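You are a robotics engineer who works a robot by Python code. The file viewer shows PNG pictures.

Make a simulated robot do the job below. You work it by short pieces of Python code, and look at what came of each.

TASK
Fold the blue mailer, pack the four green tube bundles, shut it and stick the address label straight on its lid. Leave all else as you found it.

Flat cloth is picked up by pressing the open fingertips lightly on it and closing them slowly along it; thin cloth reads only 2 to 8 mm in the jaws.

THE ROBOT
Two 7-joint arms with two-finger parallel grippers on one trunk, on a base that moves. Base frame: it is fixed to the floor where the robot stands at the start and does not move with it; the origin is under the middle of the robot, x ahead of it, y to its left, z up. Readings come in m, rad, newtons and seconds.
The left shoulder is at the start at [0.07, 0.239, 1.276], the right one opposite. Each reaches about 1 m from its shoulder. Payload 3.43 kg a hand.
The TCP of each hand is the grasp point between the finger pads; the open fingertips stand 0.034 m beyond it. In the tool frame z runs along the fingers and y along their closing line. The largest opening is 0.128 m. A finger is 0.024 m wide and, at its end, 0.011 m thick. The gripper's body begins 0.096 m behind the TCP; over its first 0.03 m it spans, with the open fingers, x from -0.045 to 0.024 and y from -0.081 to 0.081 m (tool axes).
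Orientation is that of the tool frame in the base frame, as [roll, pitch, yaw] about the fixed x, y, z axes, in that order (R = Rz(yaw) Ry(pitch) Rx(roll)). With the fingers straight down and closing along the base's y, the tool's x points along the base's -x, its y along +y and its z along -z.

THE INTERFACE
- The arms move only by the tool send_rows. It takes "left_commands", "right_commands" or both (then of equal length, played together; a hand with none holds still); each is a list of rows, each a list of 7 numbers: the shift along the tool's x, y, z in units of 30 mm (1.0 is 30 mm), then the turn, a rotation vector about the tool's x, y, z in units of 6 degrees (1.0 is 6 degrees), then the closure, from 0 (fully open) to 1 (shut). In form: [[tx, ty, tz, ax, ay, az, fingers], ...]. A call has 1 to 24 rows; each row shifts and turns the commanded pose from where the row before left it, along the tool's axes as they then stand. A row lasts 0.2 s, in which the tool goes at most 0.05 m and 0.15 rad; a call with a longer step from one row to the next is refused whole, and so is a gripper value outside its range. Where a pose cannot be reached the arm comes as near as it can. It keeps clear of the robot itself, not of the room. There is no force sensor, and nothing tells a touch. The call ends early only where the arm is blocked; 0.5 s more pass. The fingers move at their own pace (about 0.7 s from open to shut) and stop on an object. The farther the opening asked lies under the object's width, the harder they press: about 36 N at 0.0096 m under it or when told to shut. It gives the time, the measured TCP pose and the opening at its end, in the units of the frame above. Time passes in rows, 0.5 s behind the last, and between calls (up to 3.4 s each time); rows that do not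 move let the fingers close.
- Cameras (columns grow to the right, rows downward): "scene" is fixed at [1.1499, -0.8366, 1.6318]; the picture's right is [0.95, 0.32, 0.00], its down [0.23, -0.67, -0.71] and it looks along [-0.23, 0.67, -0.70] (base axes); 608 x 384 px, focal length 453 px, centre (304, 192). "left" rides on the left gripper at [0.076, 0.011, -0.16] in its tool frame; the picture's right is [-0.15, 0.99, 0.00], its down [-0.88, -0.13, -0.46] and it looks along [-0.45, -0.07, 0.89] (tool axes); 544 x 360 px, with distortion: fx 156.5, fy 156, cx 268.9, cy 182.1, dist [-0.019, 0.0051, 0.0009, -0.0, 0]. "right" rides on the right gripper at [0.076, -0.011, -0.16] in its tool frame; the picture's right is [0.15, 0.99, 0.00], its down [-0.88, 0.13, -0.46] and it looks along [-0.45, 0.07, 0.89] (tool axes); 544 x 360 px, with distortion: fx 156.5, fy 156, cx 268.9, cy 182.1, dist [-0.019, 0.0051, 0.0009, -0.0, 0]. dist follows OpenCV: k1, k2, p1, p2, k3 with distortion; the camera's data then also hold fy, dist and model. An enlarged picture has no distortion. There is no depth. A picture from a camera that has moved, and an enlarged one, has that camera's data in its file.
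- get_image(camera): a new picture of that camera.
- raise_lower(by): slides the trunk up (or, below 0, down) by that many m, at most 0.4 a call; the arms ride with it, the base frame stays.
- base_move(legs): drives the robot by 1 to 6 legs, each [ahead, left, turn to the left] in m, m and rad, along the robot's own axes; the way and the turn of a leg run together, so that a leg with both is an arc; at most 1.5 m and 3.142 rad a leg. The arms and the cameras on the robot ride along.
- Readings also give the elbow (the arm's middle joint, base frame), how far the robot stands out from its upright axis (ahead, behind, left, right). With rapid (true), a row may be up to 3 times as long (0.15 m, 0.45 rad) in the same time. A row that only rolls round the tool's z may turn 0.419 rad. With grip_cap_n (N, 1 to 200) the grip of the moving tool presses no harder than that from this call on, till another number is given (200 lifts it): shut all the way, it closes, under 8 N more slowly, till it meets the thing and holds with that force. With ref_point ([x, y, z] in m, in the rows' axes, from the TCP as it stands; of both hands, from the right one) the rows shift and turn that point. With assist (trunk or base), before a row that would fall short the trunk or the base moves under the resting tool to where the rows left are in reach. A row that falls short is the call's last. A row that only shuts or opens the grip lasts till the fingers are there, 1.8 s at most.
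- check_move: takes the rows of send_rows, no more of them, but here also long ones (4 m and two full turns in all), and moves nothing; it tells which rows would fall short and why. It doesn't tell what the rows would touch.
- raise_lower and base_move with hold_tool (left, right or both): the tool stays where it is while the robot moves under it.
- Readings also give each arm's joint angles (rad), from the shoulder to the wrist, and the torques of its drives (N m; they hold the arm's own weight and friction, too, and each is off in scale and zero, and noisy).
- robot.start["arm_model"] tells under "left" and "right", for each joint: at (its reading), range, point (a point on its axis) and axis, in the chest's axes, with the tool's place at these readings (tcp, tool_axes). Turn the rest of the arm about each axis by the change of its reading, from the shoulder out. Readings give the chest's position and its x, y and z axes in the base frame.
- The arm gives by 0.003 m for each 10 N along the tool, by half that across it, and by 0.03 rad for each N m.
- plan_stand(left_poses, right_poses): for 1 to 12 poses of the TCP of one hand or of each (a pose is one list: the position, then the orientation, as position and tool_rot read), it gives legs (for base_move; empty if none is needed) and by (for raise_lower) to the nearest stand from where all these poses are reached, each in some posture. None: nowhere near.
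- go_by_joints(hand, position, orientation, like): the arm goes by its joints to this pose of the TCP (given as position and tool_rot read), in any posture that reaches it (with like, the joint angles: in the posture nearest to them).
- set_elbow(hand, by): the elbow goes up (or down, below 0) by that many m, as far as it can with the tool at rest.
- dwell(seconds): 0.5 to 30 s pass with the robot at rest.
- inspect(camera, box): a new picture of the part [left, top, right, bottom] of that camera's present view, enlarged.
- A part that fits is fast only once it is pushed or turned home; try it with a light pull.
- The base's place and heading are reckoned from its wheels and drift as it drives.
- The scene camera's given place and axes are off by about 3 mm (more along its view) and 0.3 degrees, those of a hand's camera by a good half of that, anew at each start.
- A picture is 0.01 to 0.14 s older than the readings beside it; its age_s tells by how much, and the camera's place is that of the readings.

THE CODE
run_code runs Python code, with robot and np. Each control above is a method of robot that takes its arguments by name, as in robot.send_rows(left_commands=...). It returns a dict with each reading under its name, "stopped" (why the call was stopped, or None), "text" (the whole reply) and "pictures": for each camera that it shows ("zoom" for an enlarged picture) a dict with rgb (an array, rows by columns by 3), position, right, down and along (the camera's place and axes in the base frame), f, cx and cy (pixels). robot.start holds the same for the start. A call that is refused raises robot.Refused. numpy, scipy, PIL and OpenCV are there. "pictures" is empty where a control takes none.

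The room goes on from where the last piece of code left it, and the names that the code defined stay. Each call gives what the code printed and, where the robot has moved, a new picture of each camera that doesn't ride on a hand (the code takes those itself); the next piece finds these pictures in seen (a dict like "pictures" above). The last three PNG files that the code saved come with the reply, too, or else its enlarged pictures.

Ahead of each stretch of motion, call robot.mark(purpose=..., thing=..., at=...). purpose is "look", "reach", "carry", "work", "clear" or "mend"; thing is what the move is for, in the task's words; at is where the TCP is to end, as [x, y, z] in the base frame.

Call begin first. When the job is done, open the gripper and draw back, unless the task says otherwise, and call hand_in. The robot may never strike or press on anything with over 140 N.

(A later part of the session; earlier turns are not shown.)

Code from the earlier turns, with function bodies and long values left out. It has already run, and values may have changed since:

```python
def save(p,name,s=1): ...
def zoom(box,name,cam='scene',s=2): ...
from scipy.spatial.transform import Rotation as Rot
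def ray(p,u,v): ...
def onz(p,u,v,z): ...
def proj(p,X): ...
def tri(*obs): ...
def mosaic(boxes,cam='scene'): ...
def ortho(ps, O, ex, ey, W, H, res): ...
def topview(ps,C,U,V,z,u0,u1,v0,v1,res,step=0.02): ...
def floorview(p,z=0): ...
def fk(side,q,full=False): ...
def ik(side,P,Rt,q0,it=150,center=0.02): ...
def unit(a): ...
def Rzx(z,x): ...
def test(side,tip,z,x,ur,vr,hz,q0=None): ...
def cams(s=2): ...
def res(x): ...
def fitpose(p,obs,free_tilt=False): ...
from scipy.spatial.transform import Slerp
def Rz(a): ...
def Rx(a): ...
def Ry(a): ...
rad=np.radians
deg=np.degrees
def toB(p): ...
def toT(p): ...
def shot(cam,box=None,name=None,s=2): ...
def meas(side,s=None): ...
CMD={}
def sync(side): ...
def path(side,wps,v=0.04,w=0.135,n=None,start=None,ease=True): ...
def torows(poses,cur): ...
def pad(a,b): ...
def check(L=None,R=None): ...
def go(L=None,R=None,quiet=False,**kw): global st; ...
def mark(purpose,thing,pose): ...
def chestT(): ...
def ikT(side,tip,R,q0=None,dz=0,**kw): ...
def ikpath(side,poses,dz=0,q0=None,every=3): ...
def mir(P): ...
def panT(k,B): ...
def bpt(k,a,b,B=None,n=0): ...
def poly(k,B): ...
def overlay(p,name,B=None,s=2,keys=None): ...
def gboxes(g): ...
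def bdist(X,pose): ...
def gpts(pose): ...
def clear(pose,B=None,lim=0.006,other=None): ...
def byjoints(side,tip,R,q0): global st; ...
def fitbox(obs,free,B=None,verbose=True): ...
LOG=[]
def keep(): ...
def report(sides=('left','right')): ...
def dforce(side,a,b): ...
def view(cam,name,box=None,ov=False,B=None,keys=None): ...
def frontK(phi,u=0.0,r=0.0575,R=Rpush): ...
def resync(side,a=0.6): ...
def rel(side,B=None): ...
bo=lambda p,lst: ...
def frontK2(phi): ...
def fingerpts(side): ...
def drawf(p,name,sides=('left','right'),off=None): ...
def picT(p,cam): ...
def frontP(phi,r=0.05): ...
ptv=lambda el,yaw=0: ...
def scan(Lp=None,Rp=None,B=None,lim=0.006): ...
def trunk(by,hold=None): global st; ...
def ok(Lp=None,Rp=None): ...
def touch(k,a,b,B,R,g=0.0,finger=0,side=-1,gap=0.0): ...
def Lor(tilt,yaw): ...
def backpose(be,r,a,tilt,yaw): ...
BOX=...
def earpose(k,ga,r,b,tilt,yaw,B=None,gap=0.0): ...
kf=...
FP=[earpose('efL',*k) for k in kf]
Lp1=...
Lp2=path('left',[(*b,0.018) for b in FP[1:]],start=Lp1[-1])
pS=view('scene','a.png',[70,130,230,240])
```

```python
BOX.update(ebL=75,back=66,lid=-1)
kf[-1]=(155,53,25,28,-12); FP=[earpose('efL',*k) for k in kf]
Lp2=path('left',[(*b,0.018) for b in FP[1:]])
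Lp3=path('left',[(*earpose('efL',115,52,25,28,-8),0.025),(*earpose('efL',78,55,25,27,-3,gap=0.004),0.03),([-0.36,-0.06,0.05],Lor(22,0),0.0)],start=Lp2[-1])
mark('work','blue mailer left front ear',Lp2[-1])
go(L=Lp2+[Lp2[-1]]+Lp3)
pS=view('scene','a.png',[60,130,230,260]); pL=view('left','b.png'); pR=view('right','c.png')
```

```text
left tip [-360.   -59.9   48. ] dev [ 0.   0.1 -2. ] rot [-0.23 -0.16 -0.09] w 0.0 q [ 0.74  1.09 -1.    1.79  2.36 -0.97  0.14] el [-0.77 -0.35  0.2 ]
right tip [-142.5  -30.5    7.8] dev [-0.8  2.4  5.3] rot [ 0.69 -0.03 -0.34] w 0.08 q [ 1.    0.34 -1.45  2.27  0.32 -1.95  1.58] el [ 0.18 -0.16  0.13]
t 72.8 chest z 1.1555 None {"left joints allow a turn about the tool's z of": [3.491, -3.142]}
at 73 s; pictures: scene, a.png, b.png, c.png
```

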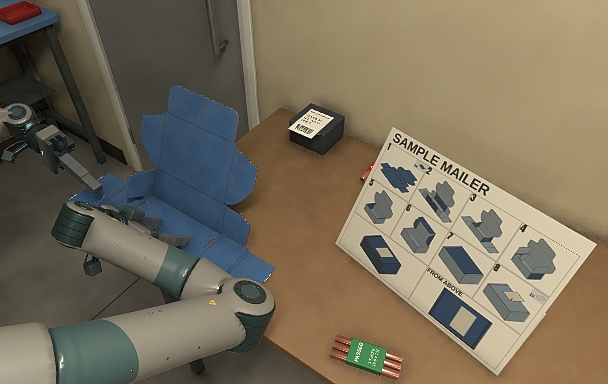

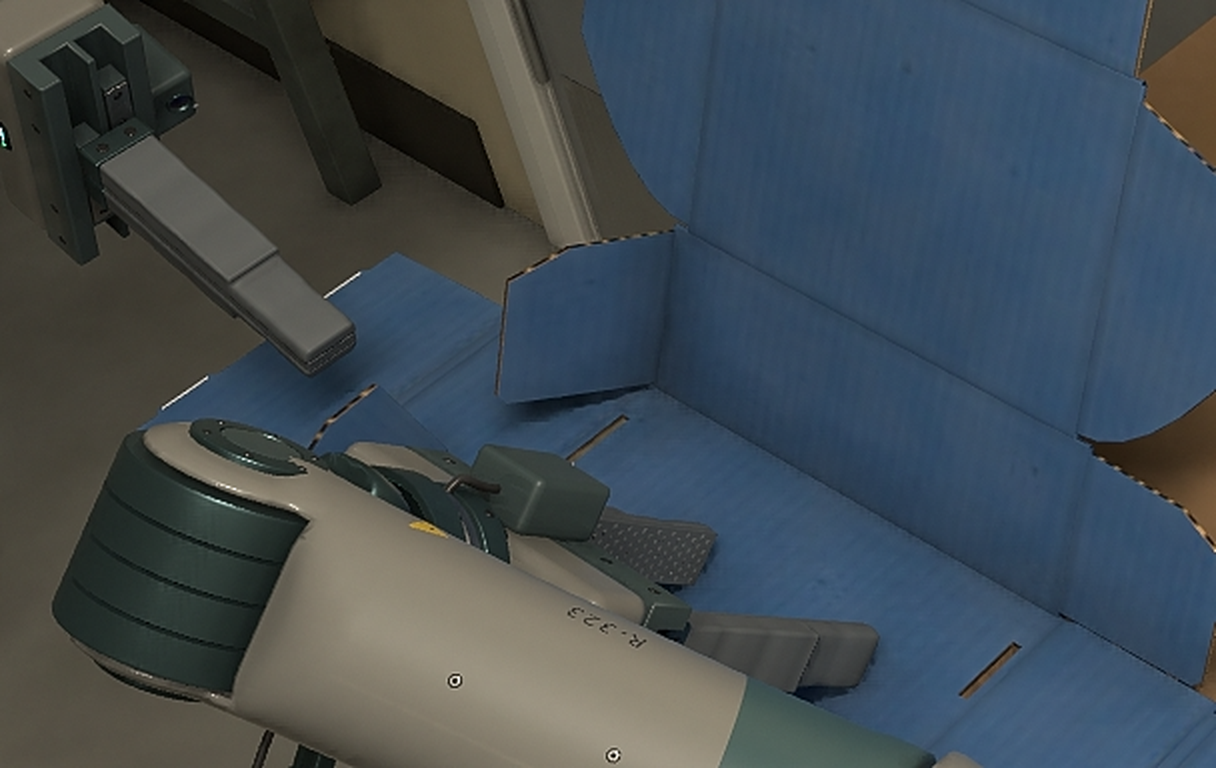

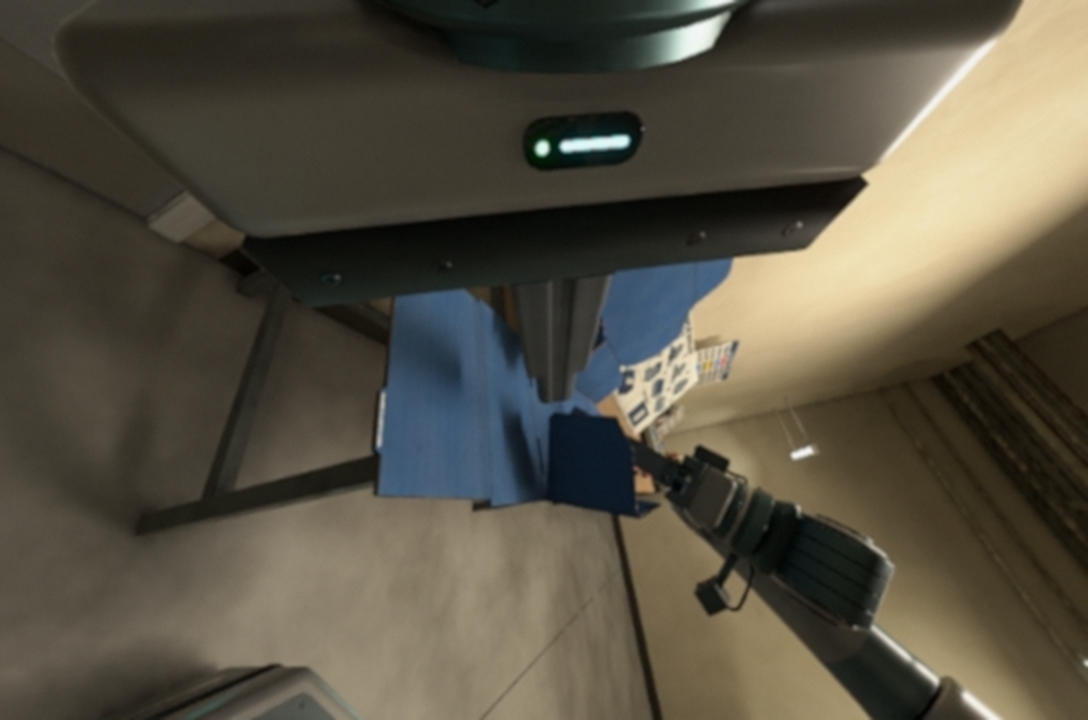

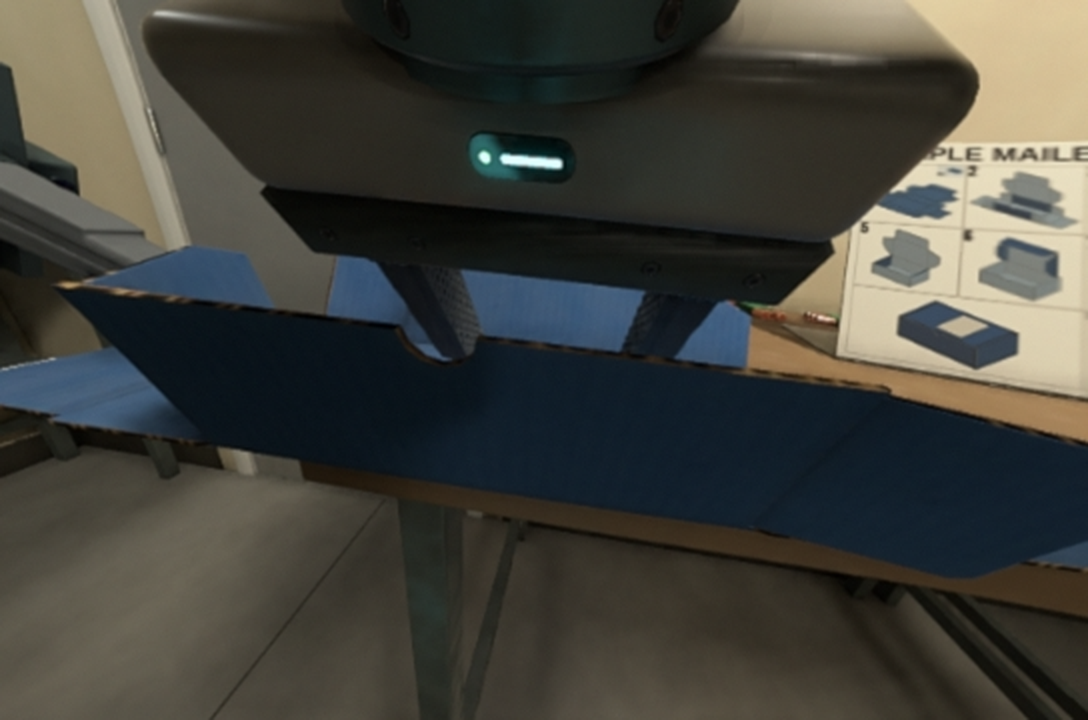

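```python
B2=fitbox([(pS,'ebL',-187,136,508,280),(pS,'ebL',-187,82,498,393),(pS,'lid',107,301,1145,83),(pS,'back',-115,153,678,227),(pS,'lid',107,154,1078,437),(pS,'base',114.5,77,1060,614),(pS,'base',-112,55,626,417),(pS,'base',111.3,55,1018,645),(pS,'efL',-187,-136,374,385),(pR,'efL',-187,-136,247,253),(pR,'front',-115,-154,55,285),(pR,'front',115,-154,889,390),(pS,'iwL',-278.5,70,397,252),(pL,'iwL',-278.5,-71,375,494)],['ebL','efL','front','back','lid','owL','u','v','yaw'],dict(BOX,efL=80))
overlay(pL,'a.png',B2)
```

```text
{'ebL': 74.7, 'efL': 74.1, 'front': 73.8, 'back': 65.9, 'lid': -0.8, 'owL': -1.3, 'u': -165.8, 'v': -44.2, 'yaw': 0.5} res [1.  1.3 0.5 1.7 1.3 1.6 0.7 0.8 4.5 3.6 8.5 9.3 3.1 3. ]
at 73 s; pictures: a.png
```

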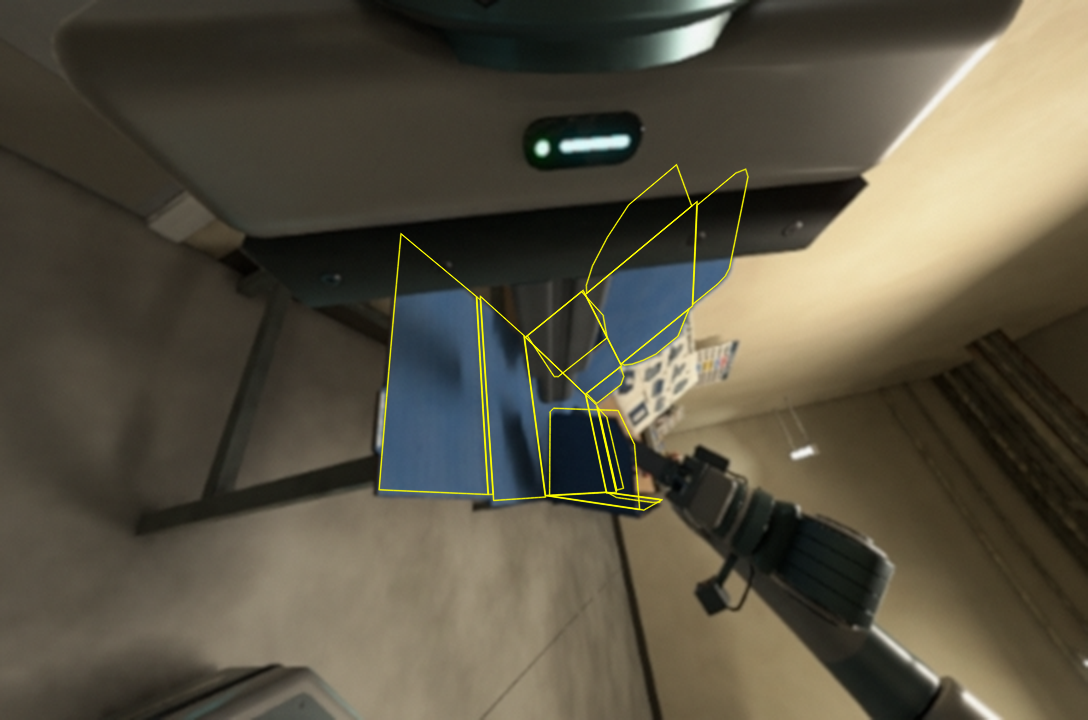

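```python
BOX=B2; BOX.update(owL=0)
resync('left',0.5)
def sidepose(sg,alpha,g=0.055,zo=None,B=None,xo=-0.002,v=0.0):
    """both fingertips on the side wall: outer one holds the wall upright, inner one sets the inner wall's angle"""
    a=rad(alpha); H2=0.0055*np.array([np.sin(a/2),np.cos(a/2)]); w=np.array([np.sin(a),np.cos(a)]); m=np.array([-np.cos(a),np.sin(a)])
    O=np.array([xo,zo]); q=H2+0.002*m-O; b=q@w; d=-b+np.sqrt(b*b-(q@q-g*g)); A=H2+0.002*m+d*w
    p=deg(np.arctan2(*(A-O))); c=(A+O)/2
    return planepose(sg,c[0],0.0773+c[1],p,g,B,v),d,p
def planepose(sg,x,z,p,g,B=None,v=0.0):
    B=B or BOX; Rb,t=panT('base',B); ins=np.array([-sg,0,0.])
    R=Rb@Rzx(ins*np.cos(rad(p))+np.array([0,0,-np.sin(rad(p))]),[0,-1,0])
    return [t+Rb@(np.array([sg*0.118,v,z])+ins*x),R,g]
def Bside(s,th_,al,B=None,**kw):
    d={'ow'+s:th_,'top'+s:al/2,'iw'+s:al/2}; d.update(kw); return dict(B or BOX,**d)
Rh3=ptv(53,25); hold3=bpt('base',52,8)+[0,0,0.012*np.cos(rad(53))]
Rp=path('right',[(CMD['right'][0]+[0.003,0,0.016],None,0.08,0.02),(hold3+[0,0,0.012],Rh3,0.06,0.02),(hold3+[0,0,-0.005],Rh3,0.06,0.008)])
P1=[]
for th_,r,tl in [(0,72,6),(18,70,6),(36,66,6),(54,62,6),(70,58,6),(82,56,6)]:
    R=Rz(rad(BOX['yaw']))@Lor(tl,0); P1.append(([touch('owL',-118-r,0,Bside('L',th_,0),R,gap=-0.001),R,0.0],Bside('L',th_,0)))
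P2=[]
for al,zo in [(12,-0.021),(30,-0.021),(50,-0.021),(70,-0.022),(90,-0.024),(108,-0.028),(122,-0.034),(133,-0.042)]:
    ps,d,p=sidepose(-1,al,0.055,zo); print(al,round(d*1000),round(p)); P2.append((ps,Bside('L',90,al,ebL=90,efL=90,back=66 if al<40 else 86,front=74 if al<40 else 86)))
for ps,B in P1+P2: print(np.round(ps[0]*1000),clear(ps,B,other=Rp[-1]),[c for c in clear(Rp[-1],B) if c[0] not in('base','table')])
s0=P1[0][0][0]
Lp=path('left',[([-0.44,-0.05,0.035],Lor(14,0),0),([-0.468,-0.046,0.0],Lor(8,0),0,0.03),([-0.445,-0.046,-0.035],P1[0][0][1],0,0.03),([s0[0],s0[1],-0.034],None,0)])
scan(Lp,Rp); print(ok(Lp+[p for p,_ in P1+P2],Rp)); ikpath('left',Lp+[p for p,_ in P1+P2])
```

```text
12 28 7
30 29 17
50 32 30
70 35 43
90 40 57
108 47 70
122 55 80
133 64 88
[-356.  -46.  -13.] [('owL', 'f-tip', 1.0), ('topL', 'f-tip', 0.4), ('iwL', 'f-', -7.8)] []
[-354.  -46.   10.] [('owL', 'f-tip', 1.8), ('topL', 'f-tip', 3.1), ('iwL', 'f-', 3.0)] []
[-344.  -46.   30.] [('owL', 'f-tip', 2.1), ('topL', 'f-tip', 5.1)] []
[-328.  -46.   45.] [('owL', 'f-tip', 2.9)] []
[-310.  -45.   52.] [('owL', 'f-tip', 2.2)] []
[-296.  -45.   55.] [('efL', 'f+tip', 5.0), ('owL', 'f-tip', 1.8)] []
[-283.  -45.   84.] [('owL', 'f+tip', 2.2), ('iwL', 'f-tip', 1.9)] []
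[-278.  -45.   83.] [('owL', 'f+tip', 2.4), ('iwL', 'f-tip', 1.5)] []
[-272.  -45.   80.] [('ebL', 'f+tip', 5.0), ('efL', 'f+tip', 5.0), ('owL', 'f+tip', 2.6), ('iwL', 'f-tip', 2.3)] [('front', 'f+', 4.5)]
[-267.  -45.   75.] [('ebL', 'f+tip', 5.0), ('efL', 'f+tip', 5.0), ('owL', 'f+tip', 2.2), ('iwL', 'f-tip', 0.9)] [('front', 'f+', 4.5)]
[-263.  -45.   68.] [('ebL', 'f+tip', 5.0), ('efL', 'f+tip', 5.0), ('owL', 'f+tip', 2.3), ('iwL', 'f-tip', 0.8)] [('front', 'f+', 4.5)]
[-260.  -45.   59.] [('ebL', 'f+tip', 5.0), ('efL', 'f+tip', 5.0), ('owL', 'f+tip', 2.2), ('iwL', 'f-tip', 1.2)] [('front', 'f+', 4.5)]
[-259.  -45.   48.] [('ebL', 'f+tip', 5.0), ('efL', 'f+tip', 5.0), ('owL', 'f+tip', 2.2), ('iwL', 'f-tip', 2.7)] [('front', 'f+', 4.5)]
[-258.  -45.   36.] [('ebL', 'f+tip', 5.0), ('efL', 'f+tip', 5.0), ('owL', 'f+tip', 2.0), ('topL', 'f+', 3.8), ('iwL', 'f-tip', 1.1)] [('front', 'f+', 4.5)]
0 L [] R [('base', 'f-tip', 5.7)]
6 L [] R [('base', 'f-tip', 0.3), ('table', np.float64(2.0))]
7 L [] R [('base', 'f-tip', -3.2), ('table', np.float64(-3.0))]
8 L [] R [('base', 'f-tip', -3.2), ('table', np.float64(-3.0))]
True
0 [ 0.68  1.08 -0.92  1.72  2.39 -1.04  0.09] 0.0 0.47 [-0.78 -0.36  0.19]
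3 [ 0.48  0.97 -0.65  1.36  2.49 -1.39 -0.15] 0.0 0.37 [-0.75 -0.38  0.13]
6 [ 0.37  0.79 -0.49  1.3   2.36 -1.42 -0.16] 0.0 0.5 [-0.7  -0.38  0.07]
9 [ 0.33  0.71 -0.41  1.47  2.23 -1.33  0.01] 0.0 0.63 [-0.68 -0.38  0.05]
12 [ 0.34  0.69 -0.34  1.63  2.16 -1.29  0.2 ] 0.0 0.7 [-0.67 -0.38  0.04]
15 [ 0.38  0.64 -0.34  1.76  2.06 -1.23  0.37] 0.0 0.75 [-0.66 -0.36  0.04]
18 [ 0.77  0.74 -0.7   1.98  1.62 -1.34  0.93] 0.0 0.53 [-0.69 -0.27  0.13]
21 [ 1.21  0.56 -1.2   1.97  1.39 -1.68  1.34] 0.0 0.33 [-0.61 -0.16  0.23]
22 [ 1.3   0.5  -1.34  1.94  1.39 -1.71  1.4 ] 0.0 0.3 [-0.59 -0.14  0.25]
at 73 s; pictures: scene
```

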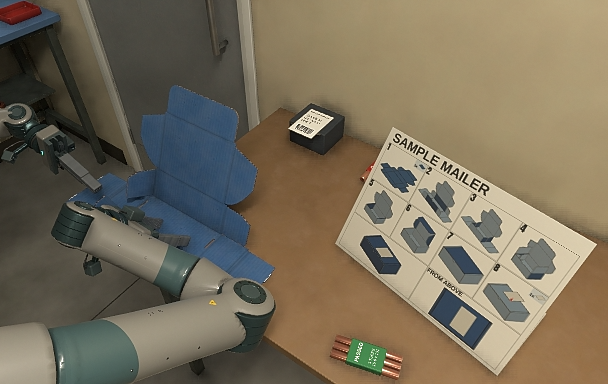

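```python
Rh3=ptv(57,25); hold3=bpt('base',54,14)+[0,0,0.012*np.cos(rad(57))]
Rp=path('right',[(CMD['right'][0]+[0.003,0,0.016],None,0.08,0.02),(hold3+[0,0,0.012],Rh3,0.06,0.02),(hold3+[0,0,-0.0055],Rh3,0.06,0.008)])
for ps,B in P2: print(clear(ps,B,-1,other=Rp[-1]),[c for c in clear(Rp[-1],B) if c[0] not in('base','table')],end=' ')
R_=P1[0][0][1]
Lp=path('left',[([-0.44,-0.05,0.035],Lor(14,0),0),([-0.468,-0.046,0.0],Lor(8,0),0,0.03),([-0.445,-0.046,-0.035],R_,0,0.03),([s0[0]-0.01,s0[1],-0.033],None,0),(*P1[0][0],0.02)]+[(*p,0.016) for p,_ in P1[1:]]+[(touch('owL',-118-56,0,Bside('L',88,0),R_,gap=-0.001),R_,0,0.01)])
print(len(Lp),len(Rp),ok(Lp,Rp))
mark('work','blue mailer left side wall',Lp[-1])
go(L=Lp,R=Rp)
pS=view('scene','a.png',[40,90,260,260]); pL=view('left','b.png'); pR=view('right','c.png')
```

```text
[] [] [] [] [] [] [] [] [] [] [] [] [] [] [] [] 17 8 True
left tip [-291.   -45.3   56.8] dev [-1.9 -0.1  0.9] rot [ 0.11 -0.03  0.24] w 0.0 q [ 0.54  0.88 -0.79  1.71  2.44 -0.97  0.04] el [-0.72 -0.35  0.11]
right tip [-113.9  -28.3    6.4] dev [-2.   1.4  5.4] rot [0.7  0.14 0.07] w 0.0604 q [ 1.08  0.6  -1.38  2.29  0.65 -1.52  1.15] el [ 0.28 -0.18  0.18]
t 76.6 chest z 1.1552 None {"left joints allow a turn about the tool's z of": [3.316, -3.316], "right joints allow a turn about the tool's z of": [2.967, -5.061]}
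at 77 s; pictures: scene, a.png, b.png, c.png
```

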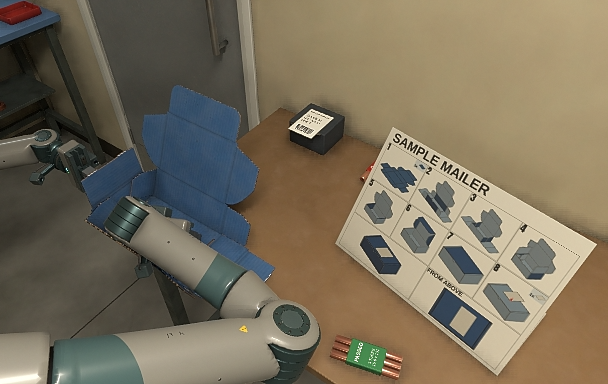

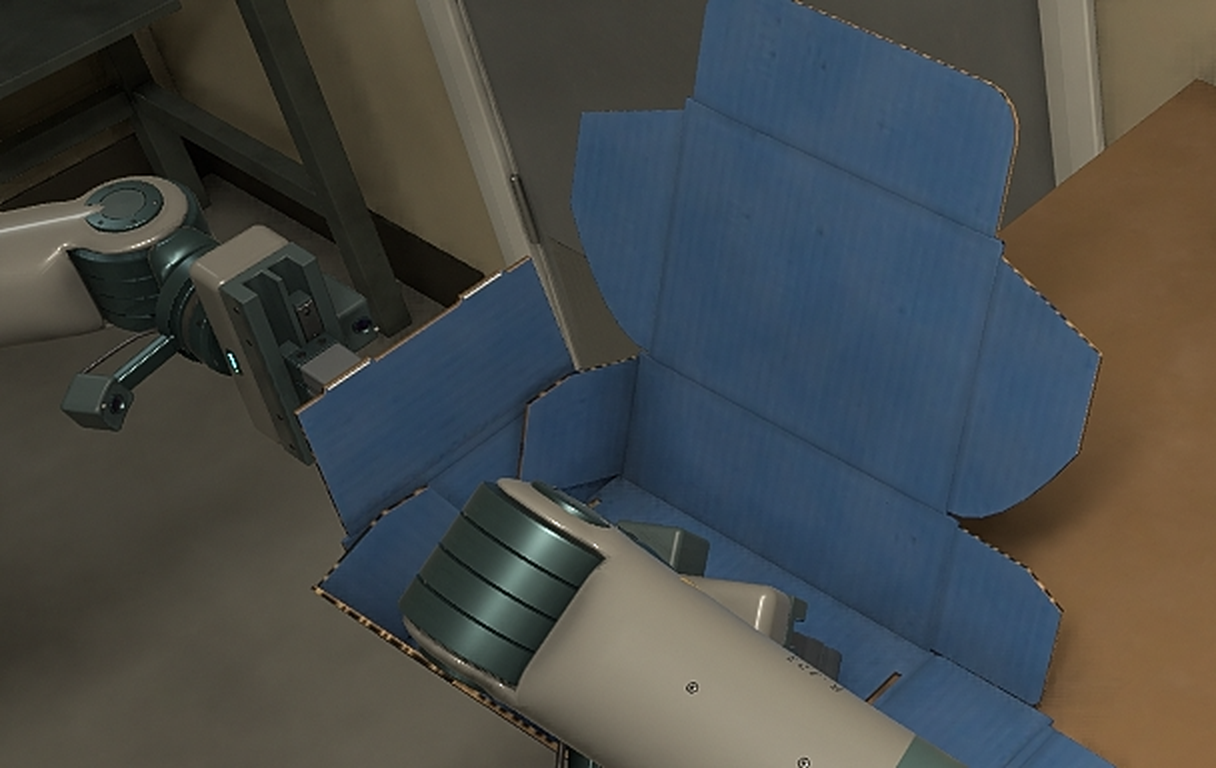

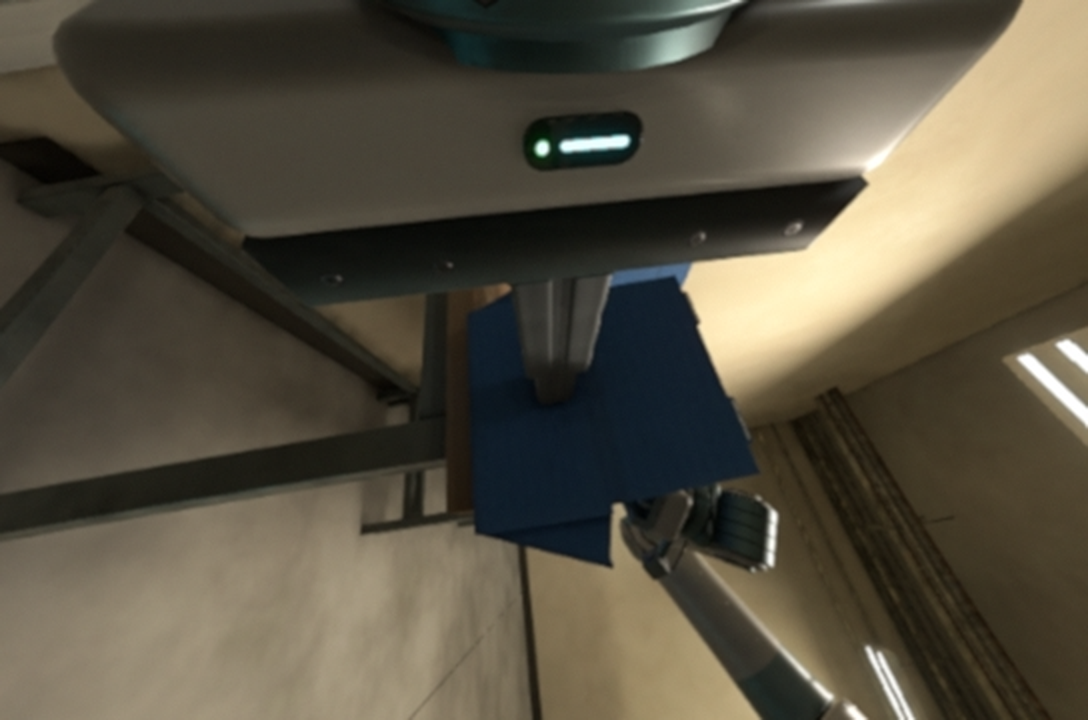

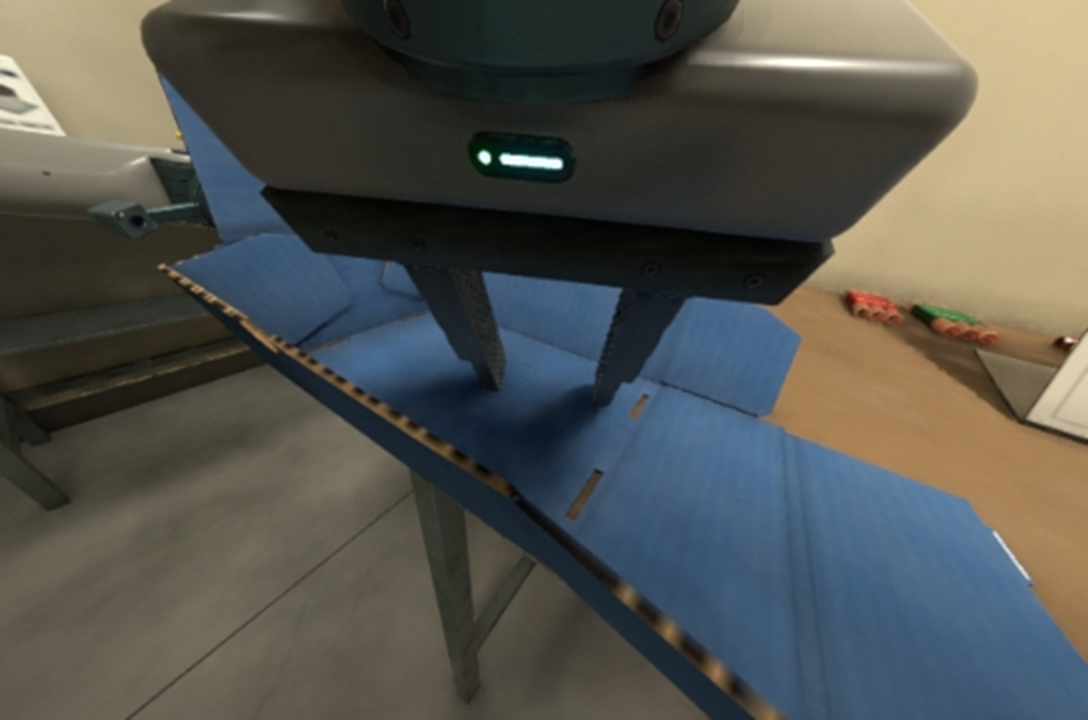

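```python
B2=fitbox([(pS,'ebL',-187,136,528,404),(pS,'lid',107,301,1003,242),(pS,'lid',-107,301,689,98),(pS,'back',-115,153,640,353),(pS,'lid',107,154,950,514),(pS,'base',114.5,77,931,650),(pS,'base',111.3,55,899,674),(pS,'efL',-187,-136,427,488),(pS,'front',-115,-154,315,588),(pS,'iwL',-278.5,70,531,258),(pS,'iwL',-278.5,-71,297,412),(pS,'owL',-196.5,-77.5,343,544),(pR,'base',111.3,-56,571,518),(pR,'base',111.3,-25,599,470),(pR,'base',114.5,77,660,382)],['ebL','efL','front','back','lid','owL','topL','u','v','yaw'],dict(BOX,efL=90,ebL=90,owL=88))
overlay(pS,'a.png',B2)
```

```text
{'ebL': 88.8, 'efL': 89.7, 'front': 69.7, 'back': 63.9, 'lid': -0.6, 'owL': 87.8, 'topL': 1.6, 'u': -165.9, 'v': -44.8, 'yaw': 0.7} res [0.5 0.6 0.5 0.7 2.  1.  0.6 1.2 1.6 1.1 0.9 1.1 2.3 2.  0.6]
at 77 s; pictures: a.png
```

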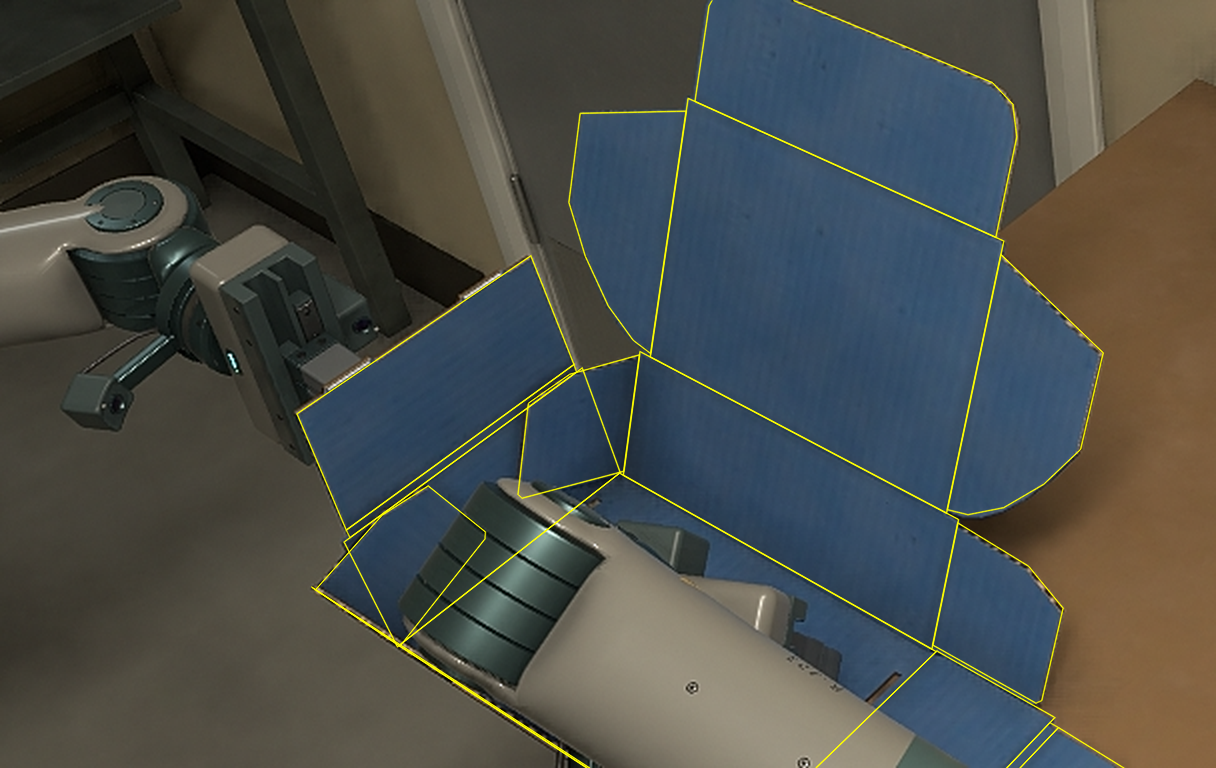

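```python
BOX=B2
SP=lambda al,zo,**k: sidepose(-1,al,0.055,zo,xo=-0.001,**k)[0]
p0=SP(12,-0.021)
c0=CMD['left']
Lp=[[c0[0]+(p0[0]-c0[0])*f,Slerp([0,1],Rot.from_matrix([c0[1],p0[1]]))(f).as_matrix(),0.055*f] for f in (0.25,0.5,0.75,1.0)]
Lp+=path('left',[(*SP(al,zo),0.01) for al,zo in [(30,-0.021),(50,-0.021),(70,-0.022)]],start=Lp[-1])
go(L=Lp)
pS=view('scene','a.png',[60,130,220,250]); pL=view('left','b.png'); pR=view('right','c.png',[330,160,500,280])
```

```text
left tip [-268.3  -46.8   78.7] dev [-1.9 -0.7  3.1] rot [ 0.17 -0.15  0.15] w 0.055 q [ 1.1   0.92 -1.19  2.    1.79 -0.98  0.89] el [-0.73 -0.26  0.23]
right tip [-113.9  -28.2    6.4] dev [-2.   1.5  5.4] rot [0.8  0.19 0.07] w 0.0604 q [ 1.08  0.6  -1.38  2.3   0.66 -1.52  1.15] el [ 0.29 -0.18  0.18]
t 79.2 chest z 1.1533 None {"left joints allow a turn about the tool's z of": [3.84, -2.094]}
at 79 s; pictures: scene, a.png, b.png, c.png
```

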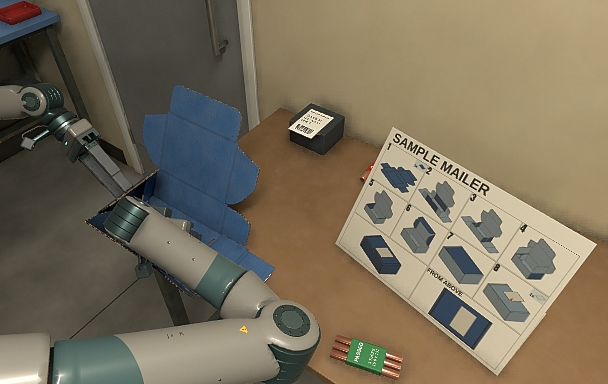

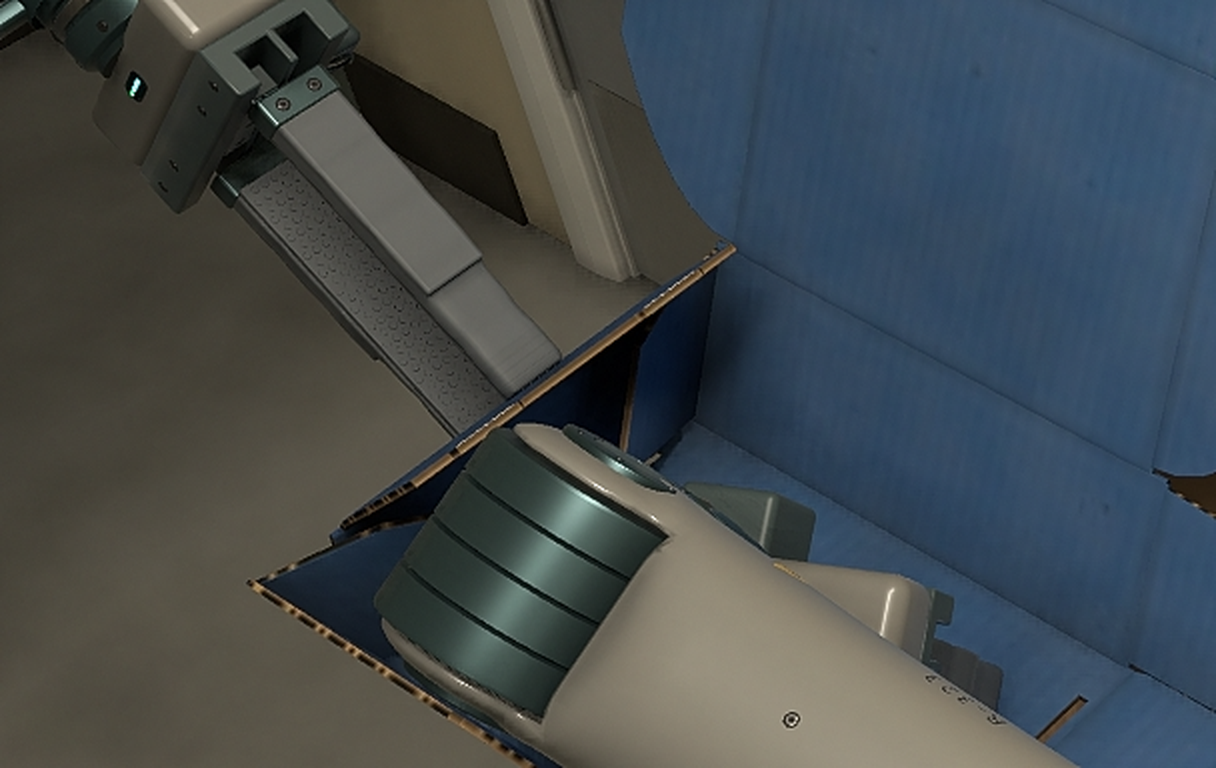

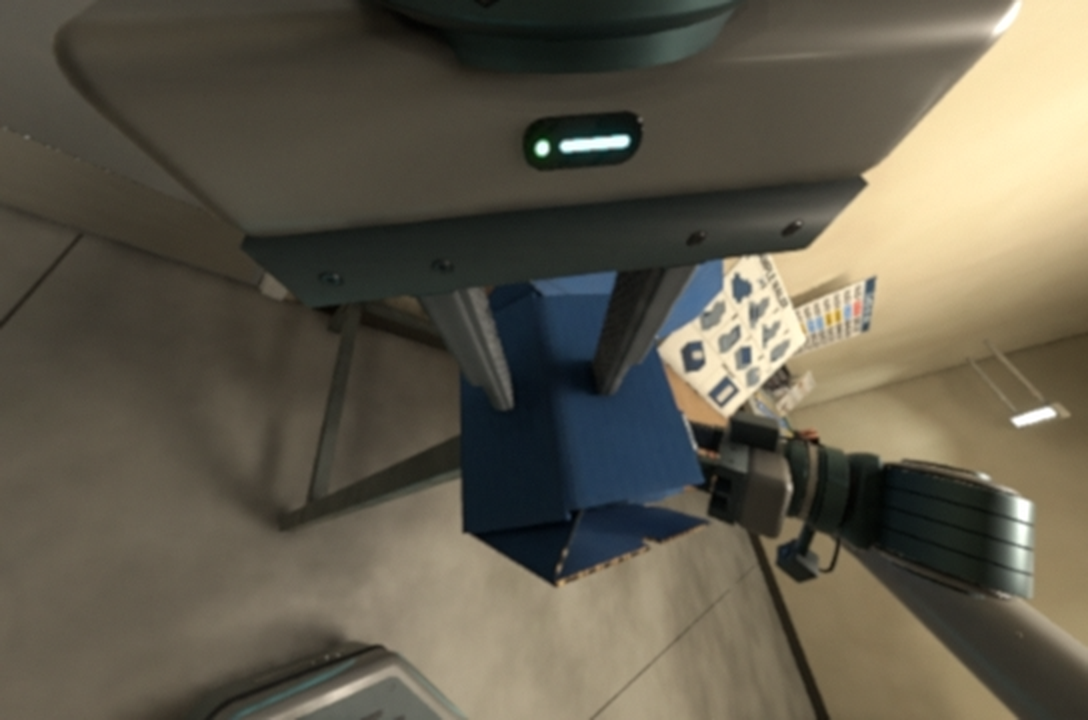

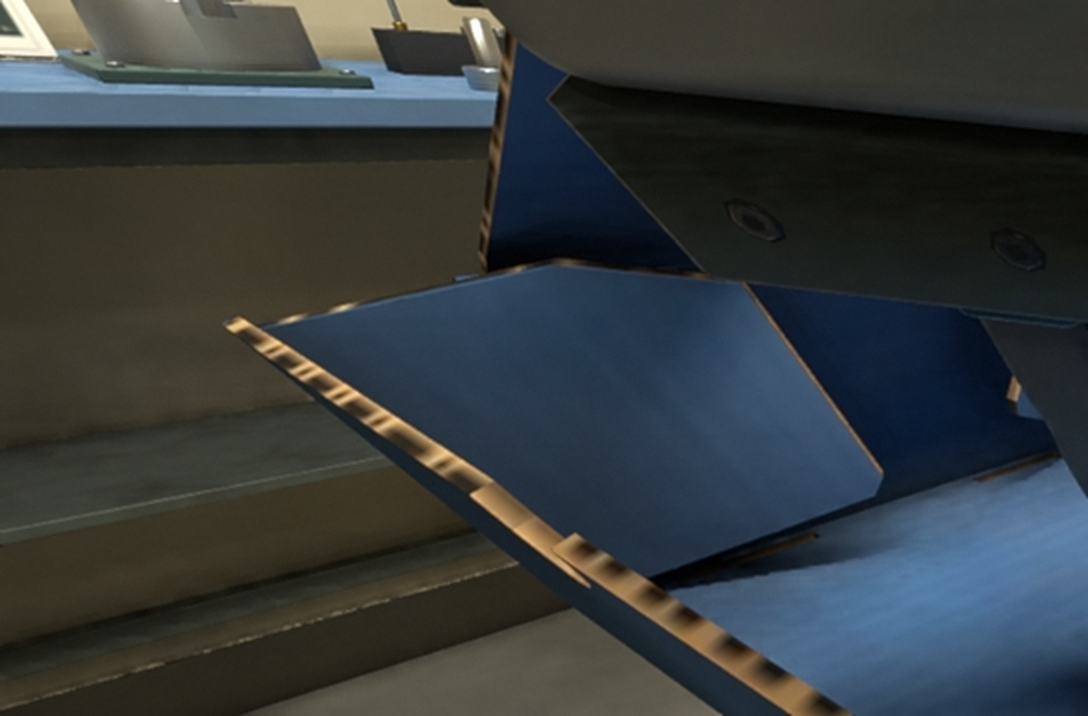

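```python
B2=fitbox([(pS,'ebL',-187,136,640,343),(pS,'lid',107,154,1154,470),(pS,'base',114.5,77,1130,665),(pS,'base',111.3,55,1083,699),(pS,'front',-115,-154,249,582),(pS,'iwL',-278.5,70,735,248),(pS,'iwL',-278.5,-71,342,526),(pS,'owL',-196.5,-77.5,330,539),(pR,'efL',-187,-136,744,283),(pR,'efL',-187,-82,882,472),(pR,'efL',-162,-148,560,260),(pL,'iwL',-278.5,-71,702,483),(pL,'owL',-196.5,-77.5,566,520)],['ebL','efL','front','back','owL','topL','iwL','u','v'],dict(BOX,efL=95,ebL=95,owL=89,topL=30,iwL=30))
print(dforce('left',LOG[-2],LOG[-1]))
```

```text
{'ebL': 115.8, 'efL': 118.5, 'front': 72.6, 'back': 61.0, 'owL': 98.2, 'topL': -141.1, 'iwL': 180.0, 'u': -163.8, 'v': -48.5} res [ 0.4  2.8  3.2  3.7  4.1 12.3 29.7  4.9  3.8  7.9  3.1  5.4  6.2]
(array([14.4063, 11.9697, -7.5259]), array([ 0.99, -6.76, -0.54, -3.62, -0.89,  0.3 ,  0.02]))
at 79 s; pictures: none, as the robot has not moved
```

```python
pL=view('left','a.png',[180,55,330,150]); pS2=view('scene','b.png',[75,150,185,240]); pR2=view('right','c.png',[400,200,490,260])
```

```text
at 79 s; pictures: a.png, b.png, c.png
```

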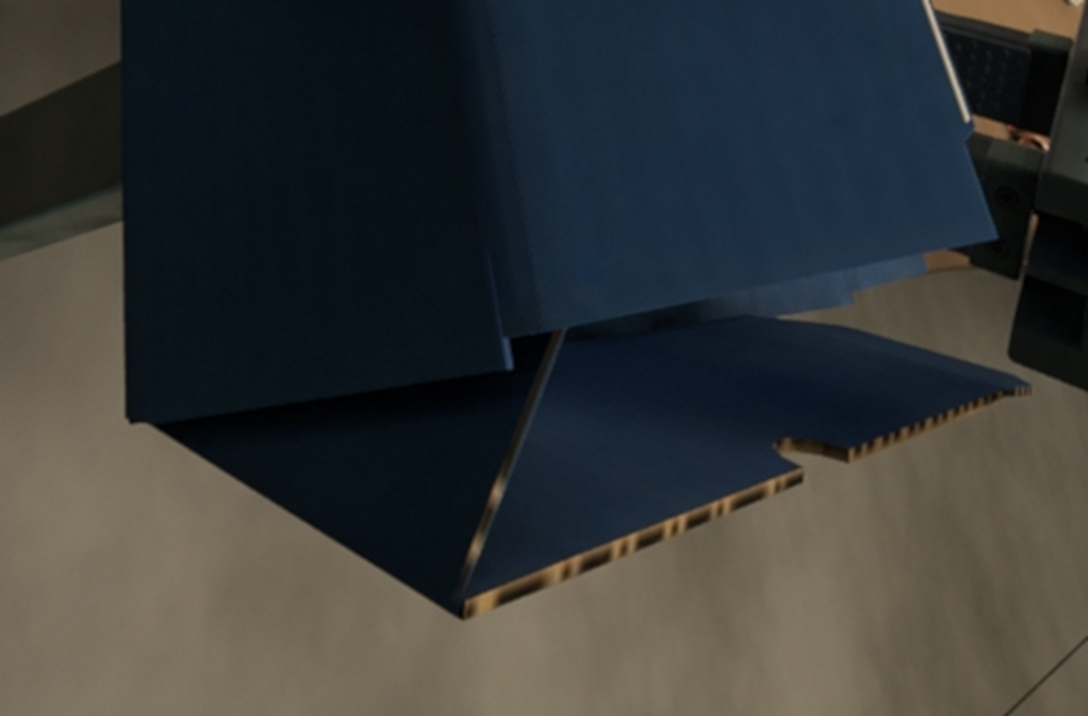

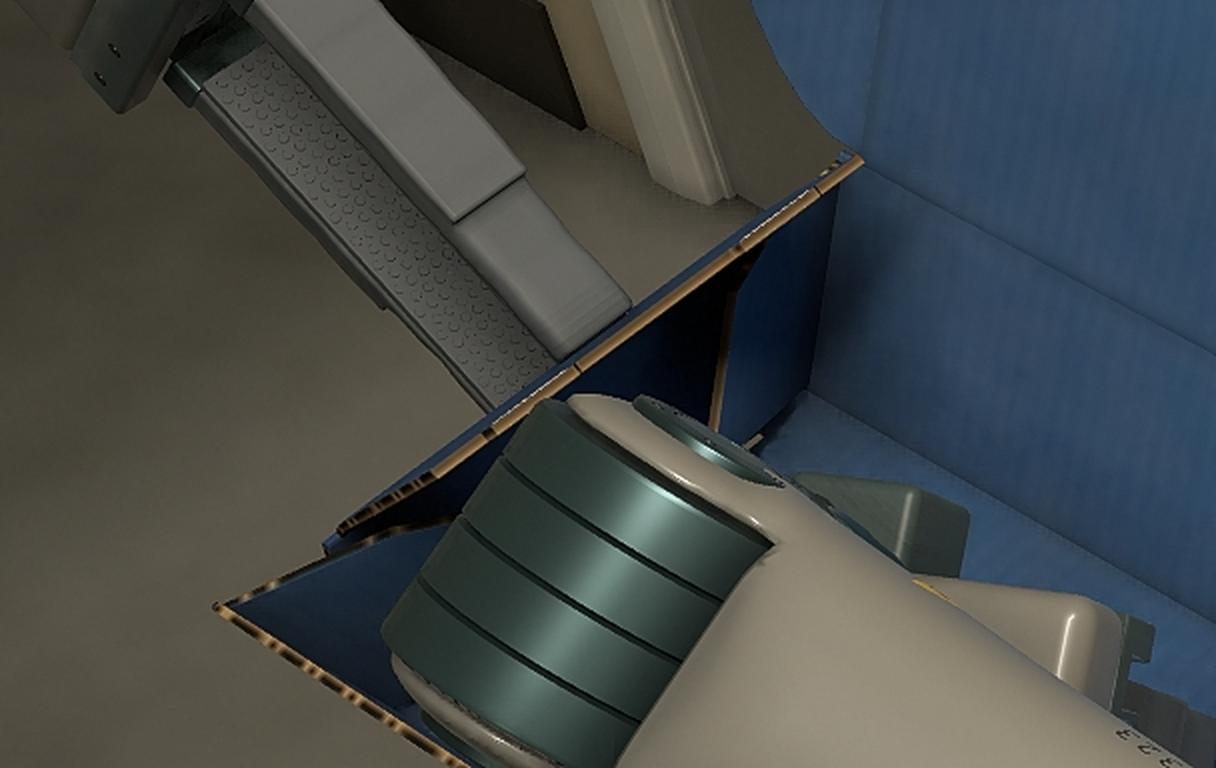

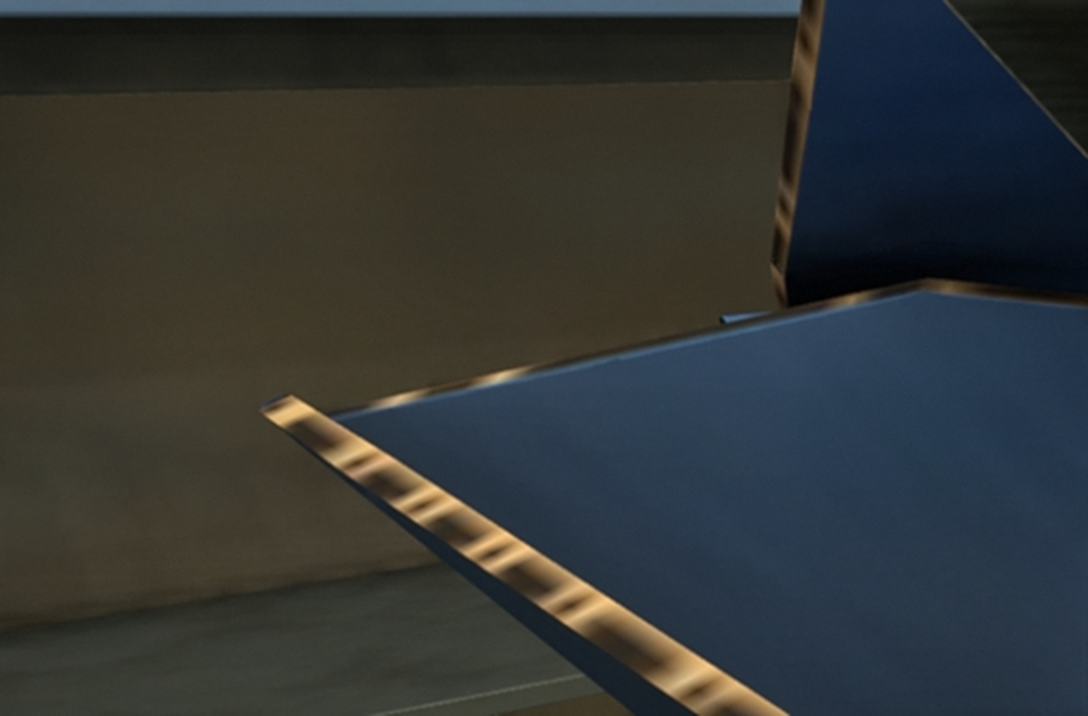

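```python
ob=[(pS,'lid',107,154,1154,470),(pS,'base',114.5,77,1130,665),(pS,'base',111.3,55,1083,699),(pS2,'ebL',-187,136,733,292),(pS2,'front',-115,-154,215,606),(pS2,'iwL',-278.5,70,862,160),(pS2,'iwL',-278.5,-71,431,474),(pS2,'owL',-196.5,-77.5,325,548),(pS2,'base',-115,76.5,807,391),(pR,'efL',-187,-136,744,283),(pR,'efL',-187,-82,882,472),(pR,'efL',-162,-148,560,260),(pL,'iwL',-278.5,-71,997,238),(pL,'owL',-196.5,-77.5,508,369),(pL,'owL',-118,-77.5,127,417),(pL,'front',-115,-154,466,610)]
B2=fitbox(ob,['ebL','efL','front','back','owL','iwL','u','v'],dict(BOX,efL=105,ebL=105,owL=89,topL=30,iwL=30))
overlay(pS2,'a.png',B2); overlay(pL,'b.png',B2)
```

```text
{'ebL': 117.8, 'efL': 123.6, 'front': 69.7, 'back': 64.3, 'owL': 99.3, 'iwL': 11.2, 'u': -168.3, 'v': -44.3} res [ 4.1  3.6  3.2  1.2  6.9  1.2  1.8  8.3  5.   8.2  5.7  8.   1.5  6.9  7.4 12.1]
at 79 s; pictures: a.png, b.png
```

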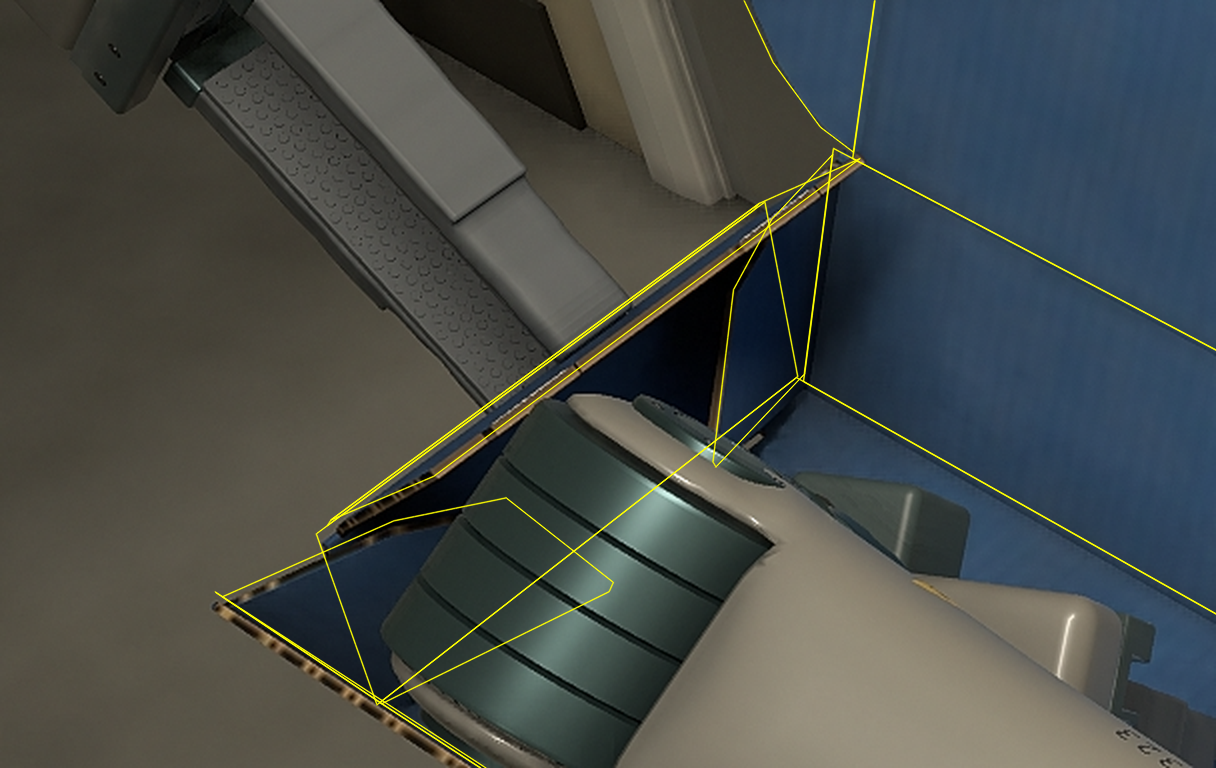

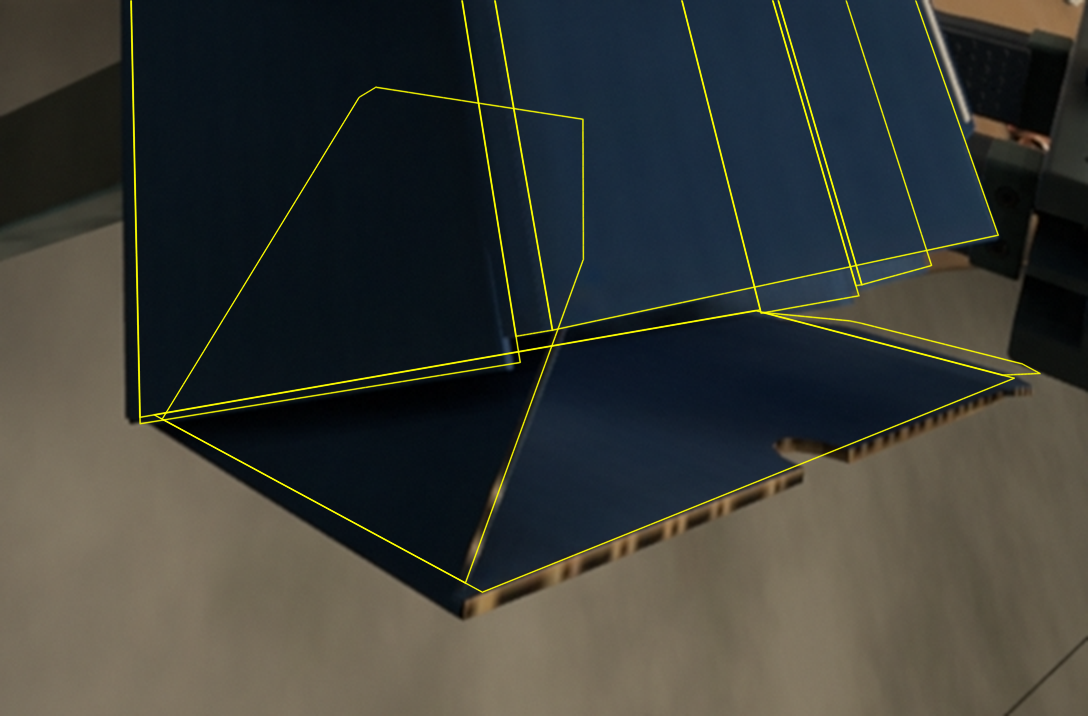

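```python
BOX.update(owL=40,topL=5,iwL=5,ebL=78,efL=78,c=np.array([-0.166,-0.0448,0]))
Lp=path('left',[(*SP(40,-0.021),0.02),(bpt('base',-150,0,n=98),Lor(28,0),0.045,0.02),(bpt('base',-200,0,n=112),Lor(38,0),0.03,0.025),(bpt('base',-246,0,n=128),Lor(48,0),0.02,0.025)])
for b in Lp: print(np.round(b[0]*1000),clear(b))
mark('mend','blue mailer left side wall',Lp[-1])
go(L=Lp)
pS=view('scene','a.png',[40,90,260,260]); pL=view('left','b.png')
```

```text
[-267.  -46.   76.] [('iwL', 'body', 5.0)]
[-269.  -46.   78.] [('iwL', 'f+', -6.3)]
[-274.  -46.   81.] [('iwL', 'f+', -8.0)]
[-285.  -46.   86.] [('iwL', 'f+', -7.4)]
[-306.  -47.   94.] [('iwL', 'f+', -8.4)]
[-328.  -47.  101.] [('iwL', 'f+', -8.2)]
[-352.  -47.  108.] [('iwL', 'f+', -5.0)]
[-376.  -48.  115.] [('iwL', 'f+tip', -2.7)]
[-400.  -48.  124.] []
[-412.  -48.  128.] []
left tip [-413.7  -49.1  128.1] dev [-1.7 -1.1  0.1] rot [ 0.06 -0.2   0.37] w 0.0196 q [ 1.13  1.14 -1.06  1.92  2.   -1.25  0.67] el [-0.79 -0.32  0.28]
right tip [-113.9  -28.3    6.4] dev [-2.   1.4  5.4] rot [0.7  0.14 0.07] w 0.0604 q [ 1.08  0.6  -1.38  2.3   0.66 -1.52  1.15] el [ 0.29 -0.18  0.18]
t 81.8 chest z 1.1532 None {"left joints allow a turn about the tool's z of": [3.665, -2.443]}
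at 82 s; pictures: scene, a.png, b.png
```

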